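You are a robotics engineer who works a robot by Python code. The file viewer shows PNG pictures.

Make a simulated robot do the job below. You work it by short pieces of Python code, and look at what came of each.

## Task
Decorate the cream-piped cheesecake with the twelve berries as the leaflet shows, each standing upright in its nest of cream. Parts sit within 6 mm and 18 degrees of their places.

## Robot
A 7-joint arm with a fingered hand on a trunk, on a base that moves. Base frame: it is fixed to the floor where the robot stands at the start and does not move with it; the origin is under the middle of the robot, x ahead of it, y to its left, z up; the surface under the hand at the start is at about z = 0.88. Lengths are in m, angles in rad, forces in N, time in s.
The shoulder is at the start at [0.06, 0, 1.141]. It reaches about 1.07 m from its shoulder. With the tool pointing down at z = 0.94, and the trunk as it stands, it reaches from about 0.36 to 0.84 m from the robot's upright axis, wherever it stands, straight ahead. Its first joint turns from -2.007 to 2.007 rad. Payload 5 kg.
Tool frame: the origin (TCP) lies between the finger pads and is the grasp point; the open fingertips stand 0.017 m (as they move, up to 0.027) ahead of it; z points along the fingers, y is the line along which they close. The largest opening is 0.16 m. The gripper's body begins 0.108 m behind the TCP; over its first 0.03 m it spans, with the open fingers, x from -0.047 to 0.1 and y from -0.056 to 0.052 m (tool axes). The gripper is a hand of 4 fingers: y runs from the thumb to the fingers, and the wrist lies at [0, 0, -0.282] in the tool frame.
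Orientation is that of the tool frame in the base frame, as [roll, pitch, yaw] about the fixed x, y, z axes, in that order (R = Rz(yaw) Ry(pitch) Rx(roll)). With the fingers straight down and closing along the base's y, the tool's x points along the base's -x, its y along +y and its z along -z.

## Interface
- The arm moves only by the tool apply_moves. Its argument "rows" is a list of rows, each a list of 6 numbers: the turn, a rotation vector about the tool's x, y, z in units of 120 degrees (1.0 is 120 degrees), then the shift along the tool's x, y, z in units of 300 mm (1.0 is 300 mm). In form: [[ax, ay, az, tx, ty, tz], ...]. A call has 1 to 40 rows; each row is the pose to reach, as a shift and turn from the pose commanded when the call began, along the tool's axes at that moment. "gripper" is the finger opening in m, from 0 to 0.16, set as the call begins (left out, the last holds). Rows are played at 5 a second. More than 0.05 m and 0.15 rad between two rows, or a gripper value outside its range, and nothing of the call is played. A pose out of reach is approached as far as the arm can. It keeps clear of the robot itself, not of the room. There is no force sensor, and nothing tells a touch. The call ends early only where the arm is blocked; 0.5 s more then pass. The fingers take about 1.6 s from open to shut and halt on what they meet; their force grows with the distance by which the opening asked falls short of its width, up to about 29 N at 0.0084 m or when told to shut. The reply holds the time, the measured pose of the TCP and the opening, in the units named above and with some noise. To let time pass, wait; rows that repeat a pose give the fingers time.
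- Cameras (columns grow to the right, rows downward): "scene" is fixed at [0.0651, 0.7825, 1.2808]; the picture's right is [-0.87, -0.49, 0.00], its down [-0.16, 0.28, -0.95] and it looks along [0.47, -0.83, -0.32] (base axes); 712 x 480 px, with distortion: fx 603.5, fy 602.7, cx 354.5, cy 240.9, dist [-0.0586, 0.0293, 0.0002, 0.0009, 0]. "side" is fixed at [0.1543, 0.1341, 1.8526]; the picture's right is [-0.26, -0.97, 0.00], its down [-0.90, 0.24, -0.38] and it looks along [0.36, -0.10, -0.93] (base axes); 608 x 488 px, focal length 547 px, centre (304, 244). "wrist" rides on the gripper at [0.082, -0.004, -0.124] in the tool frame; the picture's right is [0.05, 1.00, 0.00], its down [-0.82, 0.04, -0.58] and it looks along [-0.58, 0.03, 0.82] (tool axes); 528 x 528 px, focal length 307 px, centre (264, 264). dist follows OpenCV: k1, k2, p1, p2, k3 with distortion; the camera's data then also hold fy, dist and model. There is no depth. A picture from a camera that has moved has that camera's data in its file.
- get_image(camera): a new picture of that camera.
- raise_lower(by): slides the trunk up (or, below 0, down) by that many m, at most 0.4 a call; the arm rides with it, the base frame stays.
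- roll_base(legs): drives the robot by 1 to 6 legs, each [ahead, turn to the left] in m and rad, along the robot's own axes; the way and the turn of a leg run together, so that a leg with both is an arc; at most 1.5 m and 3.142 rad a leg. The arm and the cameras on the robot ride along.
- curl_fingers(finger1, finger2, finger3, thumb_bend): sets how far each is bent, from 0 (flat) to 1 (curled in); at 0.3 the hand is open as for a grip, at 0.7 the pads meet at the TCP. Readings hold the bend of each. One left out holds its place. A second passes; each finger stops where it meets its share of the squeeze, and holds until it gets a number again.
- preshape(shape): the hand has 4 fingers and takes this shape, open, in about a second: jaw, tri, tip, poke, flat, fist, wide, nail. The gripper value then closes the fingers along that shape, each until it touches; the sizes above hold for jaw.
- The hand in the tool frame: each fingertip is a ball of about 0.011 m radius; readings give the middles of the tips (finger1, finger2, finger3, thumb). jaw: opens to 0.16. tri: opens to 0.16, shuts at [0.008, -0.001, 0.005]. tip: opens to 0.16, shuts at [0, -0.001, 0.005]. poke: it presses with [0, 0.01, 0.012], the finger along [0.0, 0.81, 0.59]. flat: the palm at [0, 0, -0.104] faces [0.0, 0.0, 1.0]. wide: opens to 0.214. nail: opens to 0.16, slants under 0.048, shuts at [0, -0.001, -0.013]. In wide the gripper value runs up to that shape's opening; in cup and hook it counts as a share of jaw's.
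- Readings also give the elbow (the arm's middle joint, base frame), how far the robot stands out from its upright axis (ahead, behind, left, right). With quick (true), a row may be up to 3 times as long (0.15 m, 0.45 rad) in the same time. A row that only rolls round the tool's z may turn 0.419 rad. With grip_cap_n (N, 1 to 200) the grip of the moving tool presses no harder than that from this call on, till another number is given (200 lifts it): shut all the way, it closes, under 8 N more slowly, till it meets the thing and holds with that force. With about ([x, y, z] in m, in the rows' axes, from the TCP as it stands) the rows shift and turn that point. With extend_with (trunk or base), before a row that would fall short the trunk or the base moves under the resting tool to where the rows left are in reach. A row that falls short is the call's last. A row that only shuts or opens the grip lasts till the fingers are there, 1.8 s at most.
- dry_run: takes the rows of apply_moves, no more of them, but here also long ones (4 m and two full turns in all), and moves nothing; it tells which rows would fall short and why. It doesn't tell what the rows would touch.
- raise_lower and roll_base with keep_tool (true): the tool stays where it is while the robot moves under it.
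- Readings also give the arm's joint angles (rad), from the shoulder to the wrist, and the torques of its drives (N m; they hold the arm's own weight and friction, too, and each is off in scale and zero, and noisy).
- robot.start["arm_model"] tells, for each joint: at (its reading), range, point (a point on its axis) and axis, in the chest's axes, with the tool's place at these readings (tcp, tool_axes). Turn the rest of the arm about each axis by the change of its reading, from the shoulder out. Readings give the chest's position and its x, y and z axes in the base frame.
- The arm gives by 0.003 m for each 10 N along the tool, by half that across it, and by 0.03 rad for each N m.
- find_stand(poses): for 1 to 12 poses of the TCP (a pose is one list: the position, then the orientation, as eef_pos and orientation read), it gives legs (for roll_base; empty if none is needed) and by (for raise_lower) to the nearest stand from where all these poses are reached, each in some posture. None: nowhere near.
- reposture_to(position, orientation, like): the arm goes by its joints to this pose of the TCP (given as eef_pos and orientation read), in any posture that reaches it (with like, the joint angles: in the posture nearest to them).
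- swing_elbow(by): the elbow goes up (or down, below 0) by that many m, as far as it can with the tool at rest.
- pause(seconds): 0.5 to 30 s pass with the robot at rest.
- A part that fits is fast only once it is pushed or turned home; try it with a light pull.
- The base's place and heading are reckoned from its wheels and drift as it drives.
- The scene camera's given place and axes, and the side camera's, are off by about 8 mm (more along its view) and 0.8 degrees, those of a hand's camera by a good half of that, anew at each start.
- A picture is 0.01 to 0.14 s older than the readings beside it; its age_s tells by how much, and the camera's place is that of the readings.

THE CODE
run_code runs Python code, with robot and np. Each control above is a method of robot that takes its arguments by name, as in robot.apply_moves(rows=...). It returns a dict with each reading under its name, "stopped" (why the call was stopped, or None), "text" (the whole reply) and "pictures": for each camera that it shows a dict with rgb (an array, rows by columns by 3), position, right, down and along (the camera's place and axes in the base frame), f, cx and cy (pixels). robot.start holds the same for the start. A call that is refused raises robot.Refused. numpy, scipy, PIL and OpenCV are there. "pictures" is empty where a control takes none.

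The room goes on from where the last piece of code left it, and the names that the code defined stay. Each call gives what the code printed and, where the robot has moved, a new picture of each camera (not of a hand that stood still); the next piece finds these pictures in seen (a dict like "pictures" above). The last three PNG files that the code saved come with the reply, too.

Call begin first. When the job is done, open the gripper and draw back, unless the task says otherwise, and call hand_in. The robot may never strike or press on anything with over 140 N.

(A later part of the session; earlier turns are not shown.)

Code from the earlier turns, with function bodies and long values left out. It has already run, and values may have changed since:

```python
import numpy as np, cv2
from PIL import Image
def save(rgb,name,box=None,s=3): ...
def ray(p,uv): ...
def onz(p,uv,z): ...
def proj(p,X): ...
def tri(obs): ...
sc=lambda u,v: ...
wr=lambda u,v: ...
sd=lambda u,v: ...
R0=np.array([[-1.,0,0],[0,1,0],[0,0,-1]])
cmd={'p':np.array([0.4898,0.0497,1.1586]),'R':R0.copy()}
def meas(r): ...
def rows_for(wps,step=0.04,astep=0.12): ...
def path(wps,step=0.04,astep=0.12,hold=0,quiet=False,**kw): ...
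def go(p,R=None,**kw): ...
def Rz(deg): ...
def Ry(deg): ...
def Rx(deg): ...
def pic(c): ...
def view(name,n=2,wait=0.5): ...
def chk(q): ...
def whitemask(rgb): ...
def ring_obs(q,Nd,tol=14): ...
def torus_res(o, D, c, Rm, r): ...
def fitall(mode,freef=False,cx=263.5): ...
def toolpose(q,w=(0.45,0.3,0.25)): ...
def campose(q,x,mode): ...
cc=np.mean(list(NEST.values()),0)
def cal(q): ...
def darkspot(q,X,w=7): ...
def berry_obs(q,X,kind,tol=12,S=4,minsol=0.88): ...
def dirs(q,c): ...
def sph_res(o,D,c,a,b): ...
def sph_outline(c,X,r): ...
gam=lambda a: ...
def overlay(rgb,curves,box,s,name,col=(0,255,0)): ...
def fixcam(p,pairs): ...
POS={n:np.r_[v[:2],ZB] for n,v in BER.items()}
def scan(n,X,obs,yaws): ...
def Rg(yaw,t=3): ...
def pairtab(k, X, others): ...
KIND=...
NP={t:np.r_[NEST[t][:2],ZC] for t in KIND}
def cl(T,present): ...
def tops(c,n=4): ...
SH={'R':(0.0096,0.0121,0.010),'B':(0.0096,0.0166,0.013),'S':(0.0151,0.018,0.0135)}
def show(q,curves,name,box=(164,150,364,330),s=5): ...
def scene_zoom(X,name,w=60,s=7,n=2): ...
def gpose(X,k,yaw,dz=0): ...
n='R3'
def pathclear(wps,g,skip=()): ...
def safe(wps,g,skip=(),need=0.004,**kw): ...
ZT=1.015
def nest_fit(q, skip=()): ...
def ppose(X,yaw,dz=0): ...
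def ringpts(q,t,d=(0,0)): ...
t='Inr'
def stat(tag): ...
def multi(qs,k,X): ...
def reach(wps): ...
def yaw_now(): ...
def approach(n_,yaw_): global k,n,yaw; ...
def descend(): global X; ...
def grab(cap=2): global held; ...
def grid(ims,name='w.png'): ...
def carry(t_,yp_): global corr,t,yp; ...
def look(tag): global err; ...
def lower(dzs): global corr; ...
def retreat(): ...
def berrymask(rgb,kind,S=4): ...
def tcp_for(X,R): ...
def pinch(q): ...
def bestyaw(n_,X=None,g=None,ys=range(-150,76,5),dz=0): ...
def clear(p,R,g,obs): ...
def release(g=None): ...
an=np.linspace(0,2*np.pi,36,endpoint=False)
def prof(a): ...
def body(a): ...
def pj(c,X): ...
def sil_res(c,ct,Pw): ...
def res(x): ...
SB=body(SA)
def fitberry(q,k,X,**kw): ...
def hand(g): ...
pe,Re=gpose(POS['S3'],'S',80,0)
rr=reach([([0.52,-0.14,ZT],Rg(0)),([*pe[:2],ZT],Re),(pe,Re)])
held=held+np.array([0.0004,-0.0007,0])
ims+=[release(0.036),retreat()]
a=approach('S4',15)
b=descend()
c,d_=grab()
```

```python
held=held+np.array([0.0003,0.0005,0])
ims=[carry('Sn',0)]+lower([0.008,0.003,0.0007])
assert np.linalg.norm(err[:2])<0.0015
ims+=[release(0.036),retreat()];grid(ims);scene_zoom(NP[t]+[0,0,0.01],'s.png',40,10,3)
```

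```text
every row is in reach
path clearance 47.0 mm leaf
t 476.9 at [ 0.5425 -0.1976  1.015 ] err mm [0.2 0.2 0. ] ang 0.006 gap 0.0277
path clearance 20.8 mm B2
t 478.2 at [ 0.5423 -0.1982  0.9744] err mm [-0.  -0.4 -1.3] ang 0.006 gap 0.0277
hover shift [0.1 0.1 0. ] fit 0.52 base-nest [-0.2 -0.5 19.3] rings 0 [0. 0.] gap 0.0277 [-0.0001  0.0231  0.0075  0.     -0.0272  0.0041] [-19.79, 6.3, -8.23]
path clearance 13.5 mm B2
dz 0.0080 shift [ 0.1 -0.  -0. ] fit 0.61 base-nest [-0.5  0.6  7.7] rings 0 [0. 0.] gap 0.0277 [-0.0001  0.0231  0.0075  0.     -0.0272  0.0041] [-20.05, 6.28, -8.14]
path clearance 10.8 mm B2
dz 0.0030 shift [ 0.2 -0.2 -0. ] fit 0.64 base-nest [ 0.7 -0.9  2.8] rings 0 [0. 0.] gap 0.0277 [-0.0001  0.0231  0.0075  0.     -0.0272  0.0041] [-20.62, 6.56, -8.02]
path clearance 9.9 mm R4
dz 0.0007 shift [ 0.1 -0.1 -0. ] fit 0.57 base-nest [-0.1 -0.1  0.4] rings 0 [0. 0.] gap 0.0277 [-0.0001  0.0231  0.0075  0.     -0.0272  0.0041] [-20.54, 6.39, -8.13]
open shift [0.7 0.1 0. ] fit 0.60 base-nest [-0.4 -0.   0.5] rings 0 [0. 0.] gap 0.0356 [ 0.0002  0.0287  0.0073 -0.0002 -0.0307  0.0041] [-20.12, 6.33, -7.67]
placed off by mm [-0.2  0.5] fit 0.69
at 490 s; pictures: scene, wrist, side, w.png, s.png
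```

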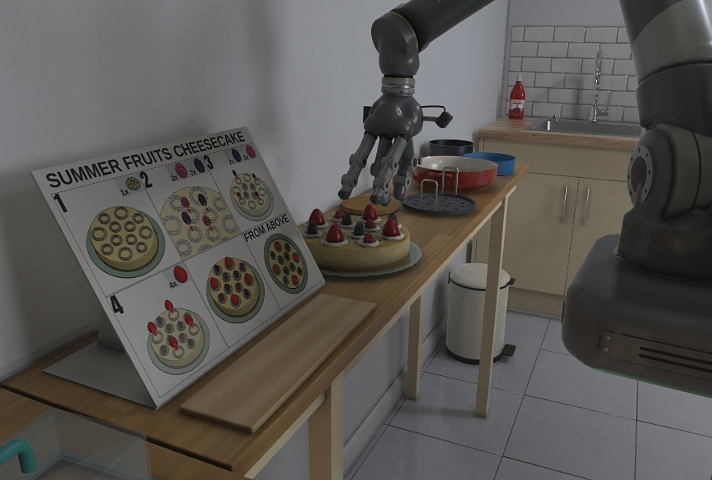

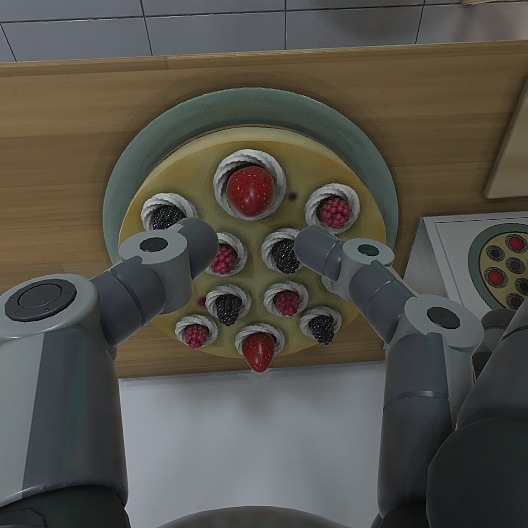

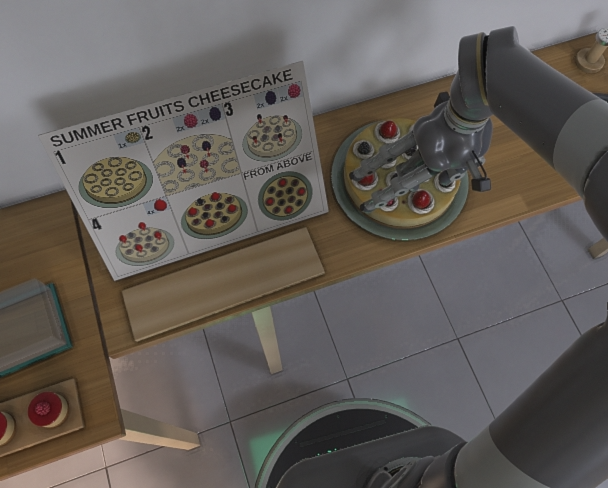

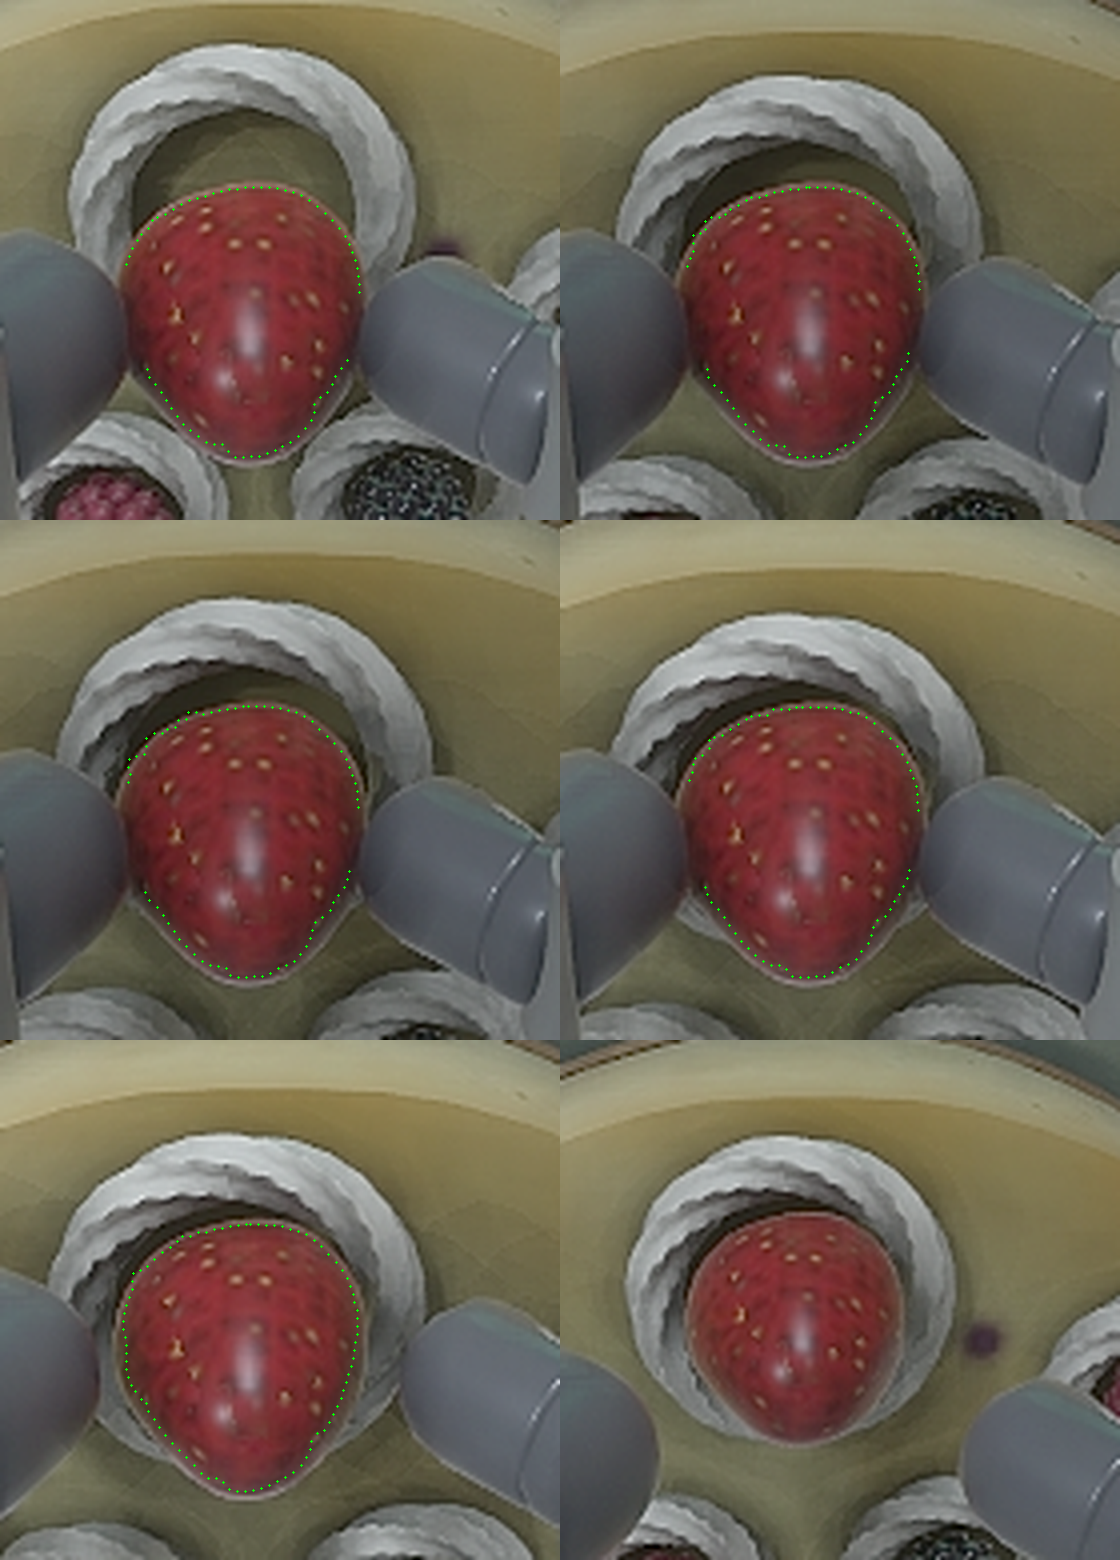

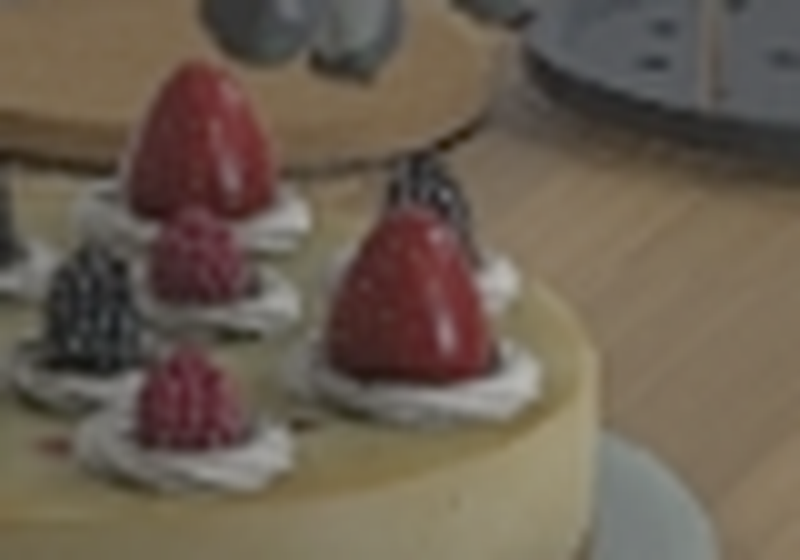

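```python
go([0.55,-0.2,1.05],R0,step=0.02)
go(cmd['p'],gripper=0.16,hold=2)
go([0.60,-0.2,1.05],Ry(15)@R0);f1=view('f1',4)
go([0.55,-0.2,1.03],Ry(-15)@R0);f2=view('f2',4)
go([0.57,-0.21,1.05],Rz(-45)@R0)
go([0.60,-0.16,1.05],Rz(-90)@R0);f3=view('f3',4)
def ideal(kk):
    if kk=='S': return SB
    a,b,h=SH[kk];return np.array([(a*np.cos(u)*np.cos(v),a*np.sin(u)*np.cos(v),h+b*np.sin(v)) for u in an for v in np.linspace(-0.8,np.pi/2,12)])
ims=[]
for q in(f1,f2,f3):
    c=cal(q);cs=[]
    for tt,kk in KIND.items():
        pts_=pj(c,ideal(kk)+NP[tt]-[0,0,0.0008]).astype(np.float32);cs.append(cv2.convexHull(pts_)[:,0,:])
    u=proj(c,cc)[0].astype(int);ims.append(overlay(q['rgb'],cs,(u[0]-150,u[1]-150,u[0]+150,u[1]+150),4,None))
for i,im in enumerate(ims): Image.fromarray(im).save('f%d.png'%i)
for tt,kk in KIND.items():
    o=[]
    for q in(f1,f2,f3):
        X3,ct,e=fitberry(q,kk,NP[tt]-[0,0,0.0008]);o.append((X3-NP[tt])[:2]*1000)
    print(tt,kk,np.round(np.median(o,0),1),np.round(np.ravel(o),1))
```

```text
t 491.3 at [ 0.5504 -0.2008  1.0515] err mm [ 0.4 -0.8  1.5] ang 0.004 gap 0.0356
t 493.0 at [ 0.5502 -0.2008  1.0513] err mm [ 0.2 -0.8  1.3] ang 0.005 gap 0.16
t 494.1 at [ 0.5994 -0.2011  1.0524] err mm [-0.6 -1.1  2.4] ang 0.004 gap 0.16
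t 496.5 at [ 0.5494 -0.1994  1.0302] err mm [-0.6  0.6  0.2] ang 0.003 gap 0.16
t 499.3 at [ 0.5686 -0.2093  1.0505] err mm [-1.4  0.7  0.5] ang 0.001 gap 0.16
t 501.2 at [ 0.599  -0.1607  1.0503] err mm [-1.  -0.7  0.3] ang 0.002 gap 0.16
Inr R [0.4 0.6] [1.5 0.3 0.2 0.6 0.4 0.6]
Ifl R [-1.1  0.5] [-0.4  0.5 -1.2  0.8 -1.1  0.3]
Inl B [ 0.5 -1.3] [ 2.1 -1.6 -0.5 -0.9  0.5 -1.3]
Ifr B [-0.5 -0.2] [ 0.6 -0.2 -2.   0.1 -0.5 -0.2]
Onr B [-0.6  0.7] [ 0.8 -0.5 -2.   0.7 -0.6  2.2]
Ofl B [-1.9 -0.5] [-1.9 -1.5 -3.3 -0.5 -1.8 -0.1]
Onl R [-0.8  0.2] [ 0.3  0.2 -1.1  0.3 -0.8  0. ]
Ofr R [-0.9 -0.4] [-0.9 -0.4 -0.6 -0.2 -1.2 -0.5]
Sn S [0.2 0.2] [ 0.2  0.9 -0.5  0.2  0.4  0.2]
Sr S [-1.1 -1.9] [-0.9 -1.9 -1.8 -1.2 -1.1 -2. ]
Sl S [-0.3 -0.8] [-0.1 -0.8 -0.5 -0.5 -0.3 -1.4]
Sf S [ 0.1 -1.6] [ 0.4 -1.6 -0.7 -1.5  0.1 -1.7]
at 502 s; pictures: scene, wrist, side, f0.png, f1.png, f2.png
```

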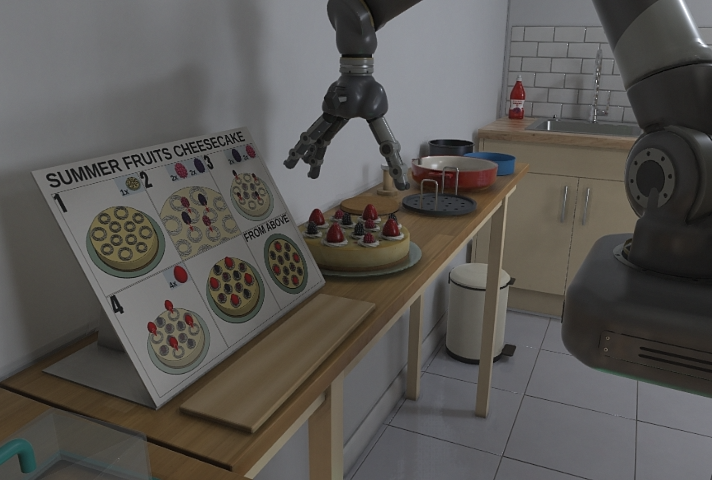

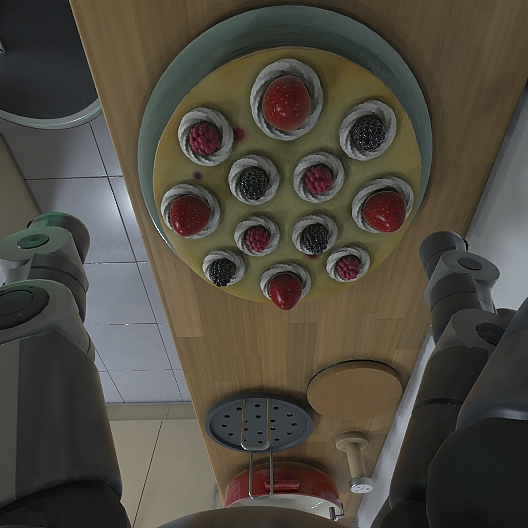

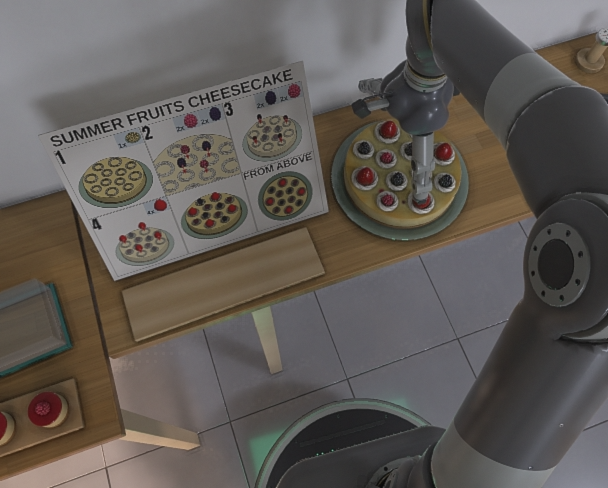

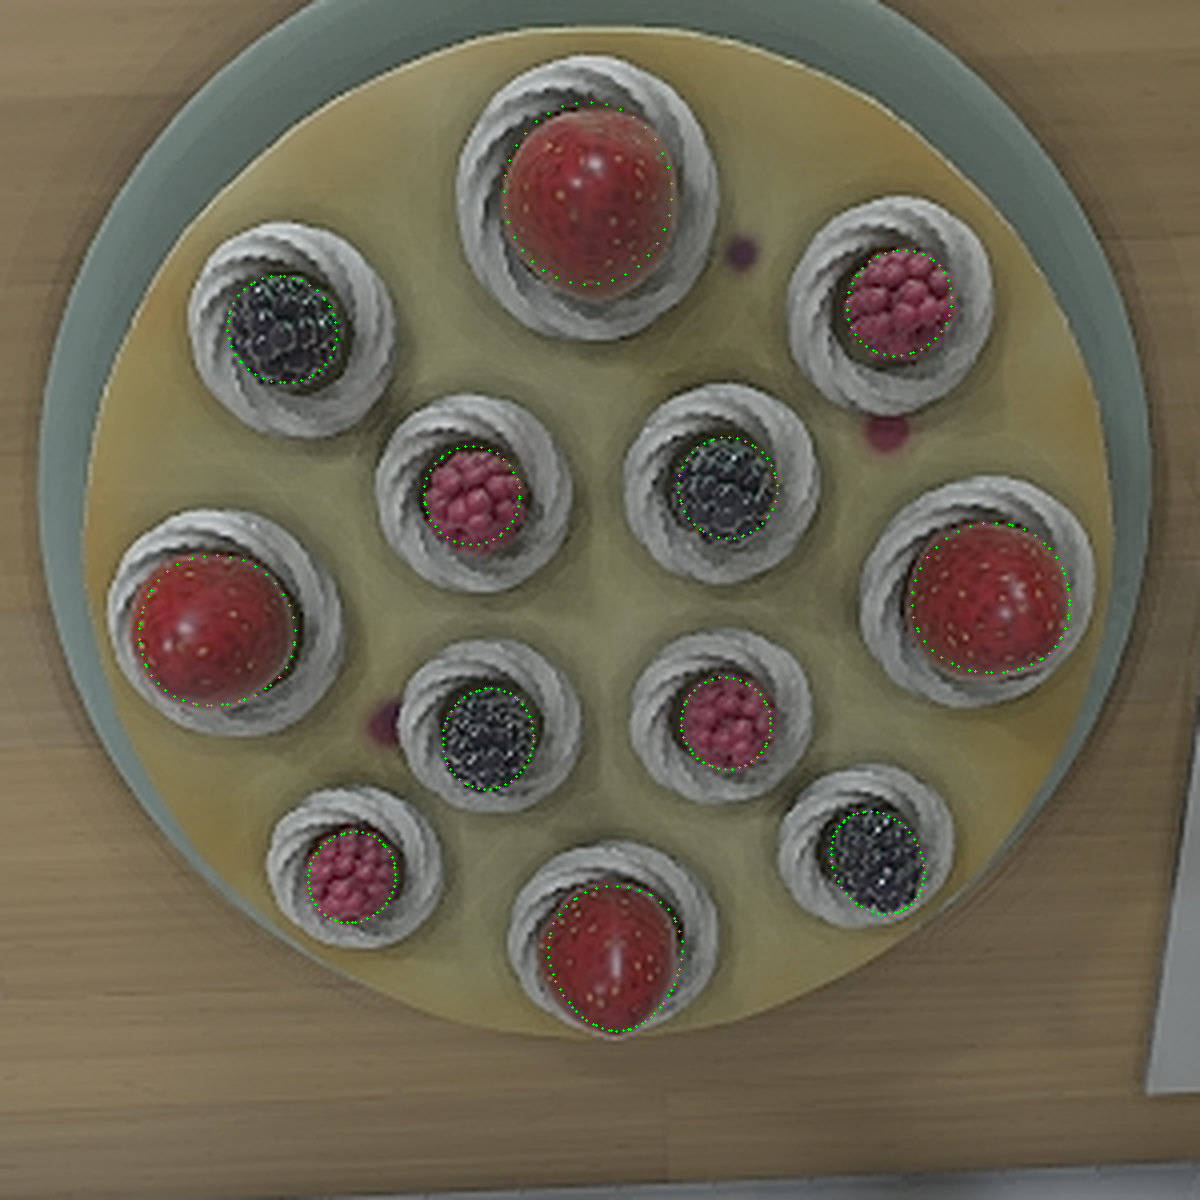

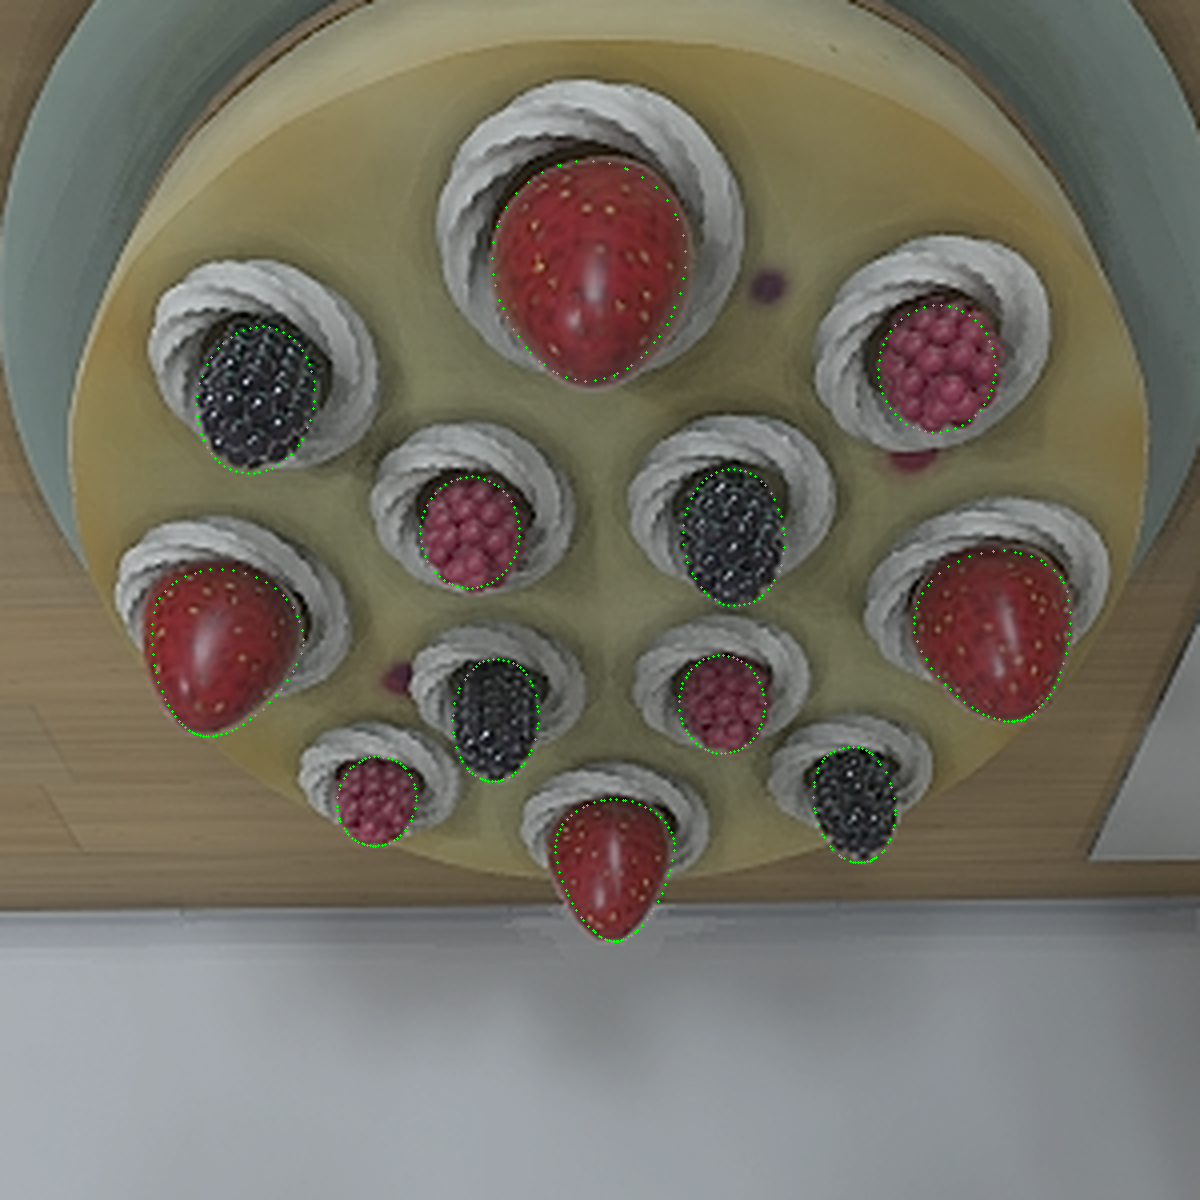

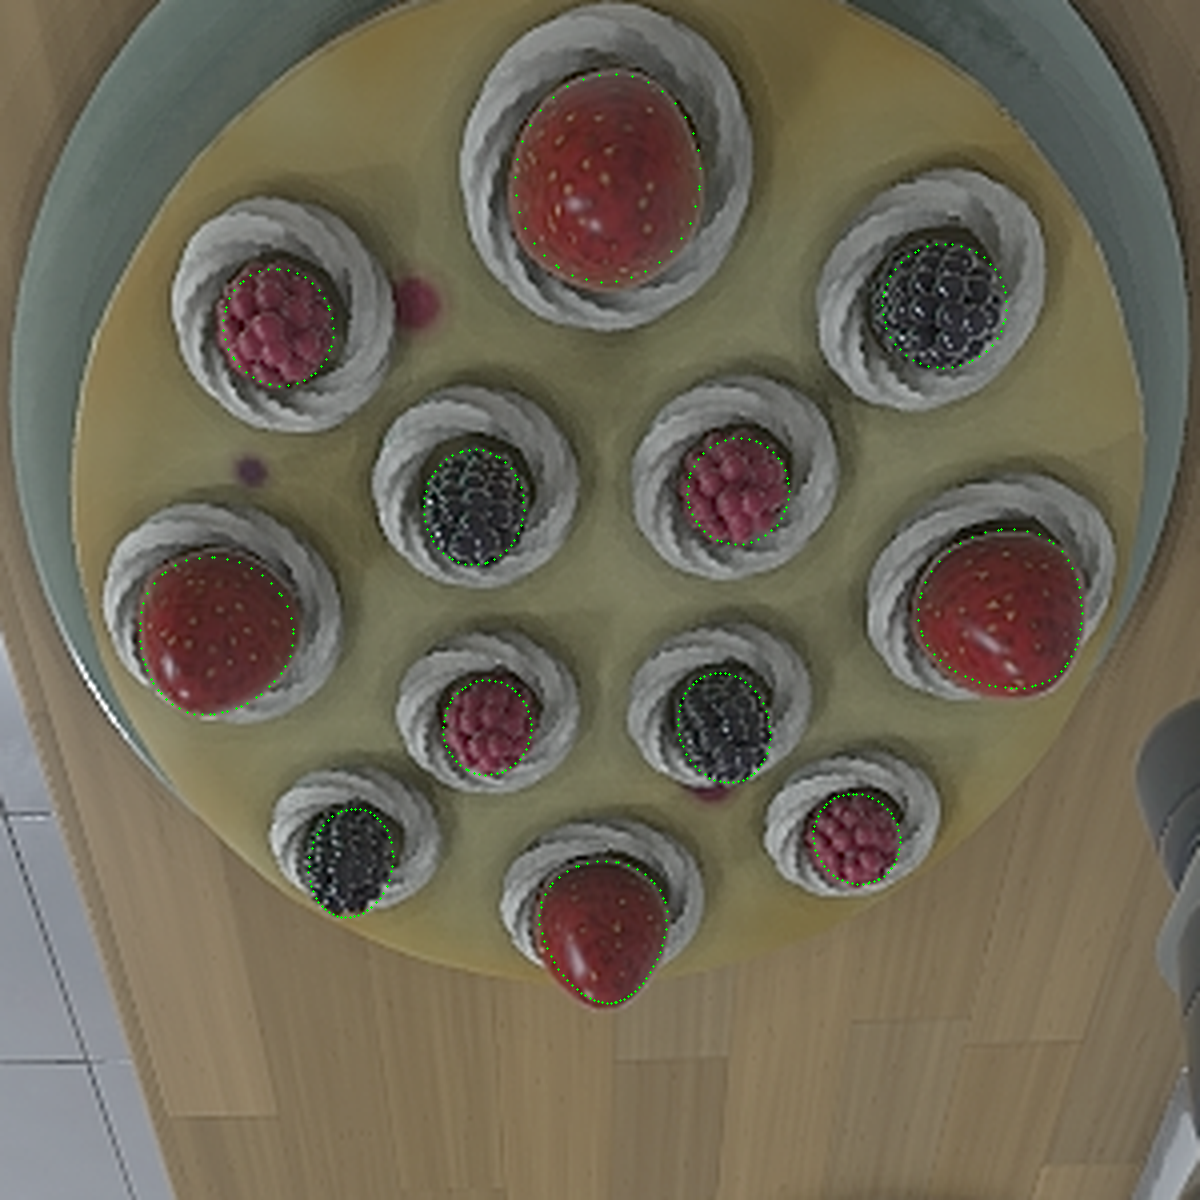

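```python
path([([0.55,-0.2,1.12],Rz(-45)@R0),([0.46,-0.15,1.17],R0)])
robot.pause(seconds=3)
q=view('end',3);save(gam(q['rgb']),'w.png',(110,120,470,360),3.5)
scene_zoom(cc,'s.png',75,7,3)
```

```text
t 505.4 at [ 0.4591 -0.1498  1.1693] err mm [-0.9  0.2 -0.7] ang 0.007 gap 0.16
at 509 s; pictures: scene, wrist, side, w.png, s.png
```

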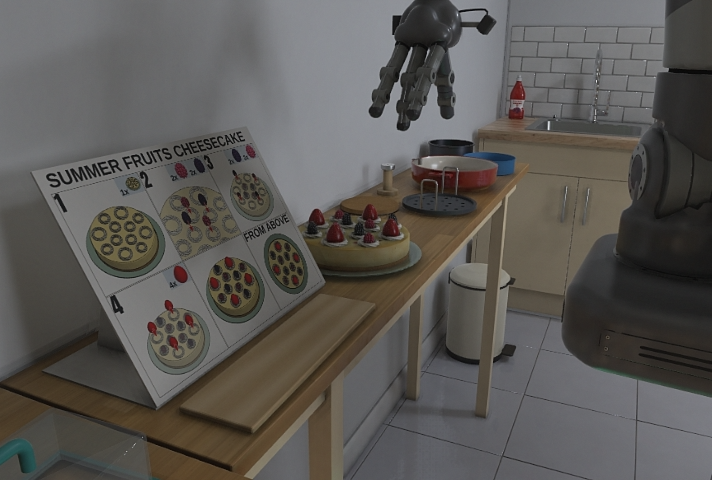

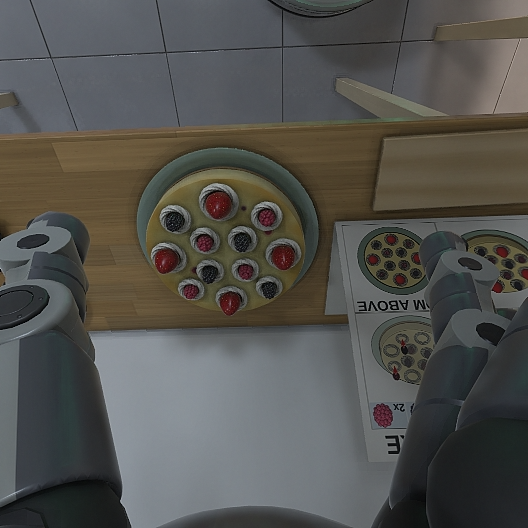

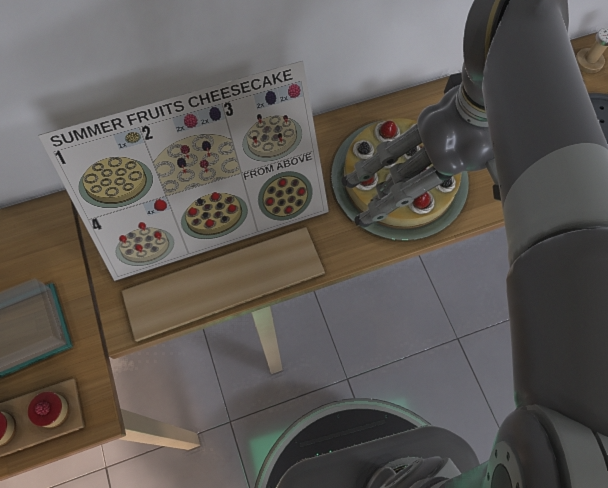

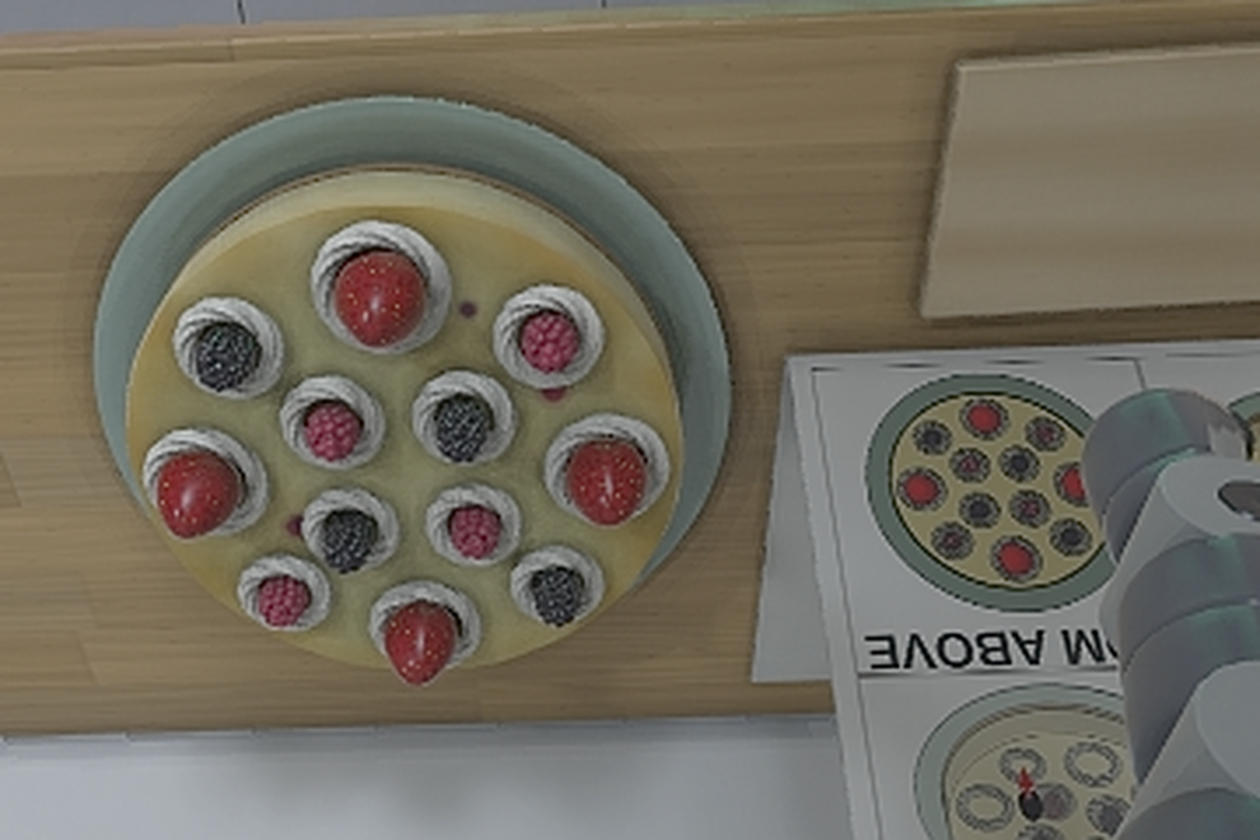

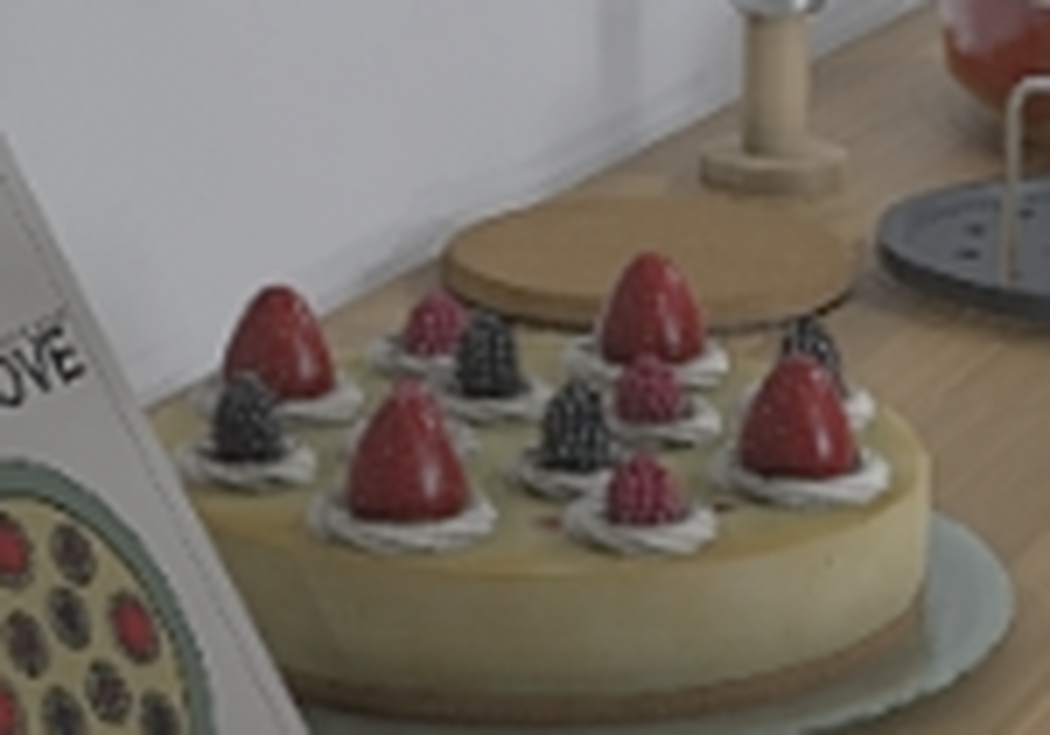

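Request:
hand_in()

```text
Handed in.
```

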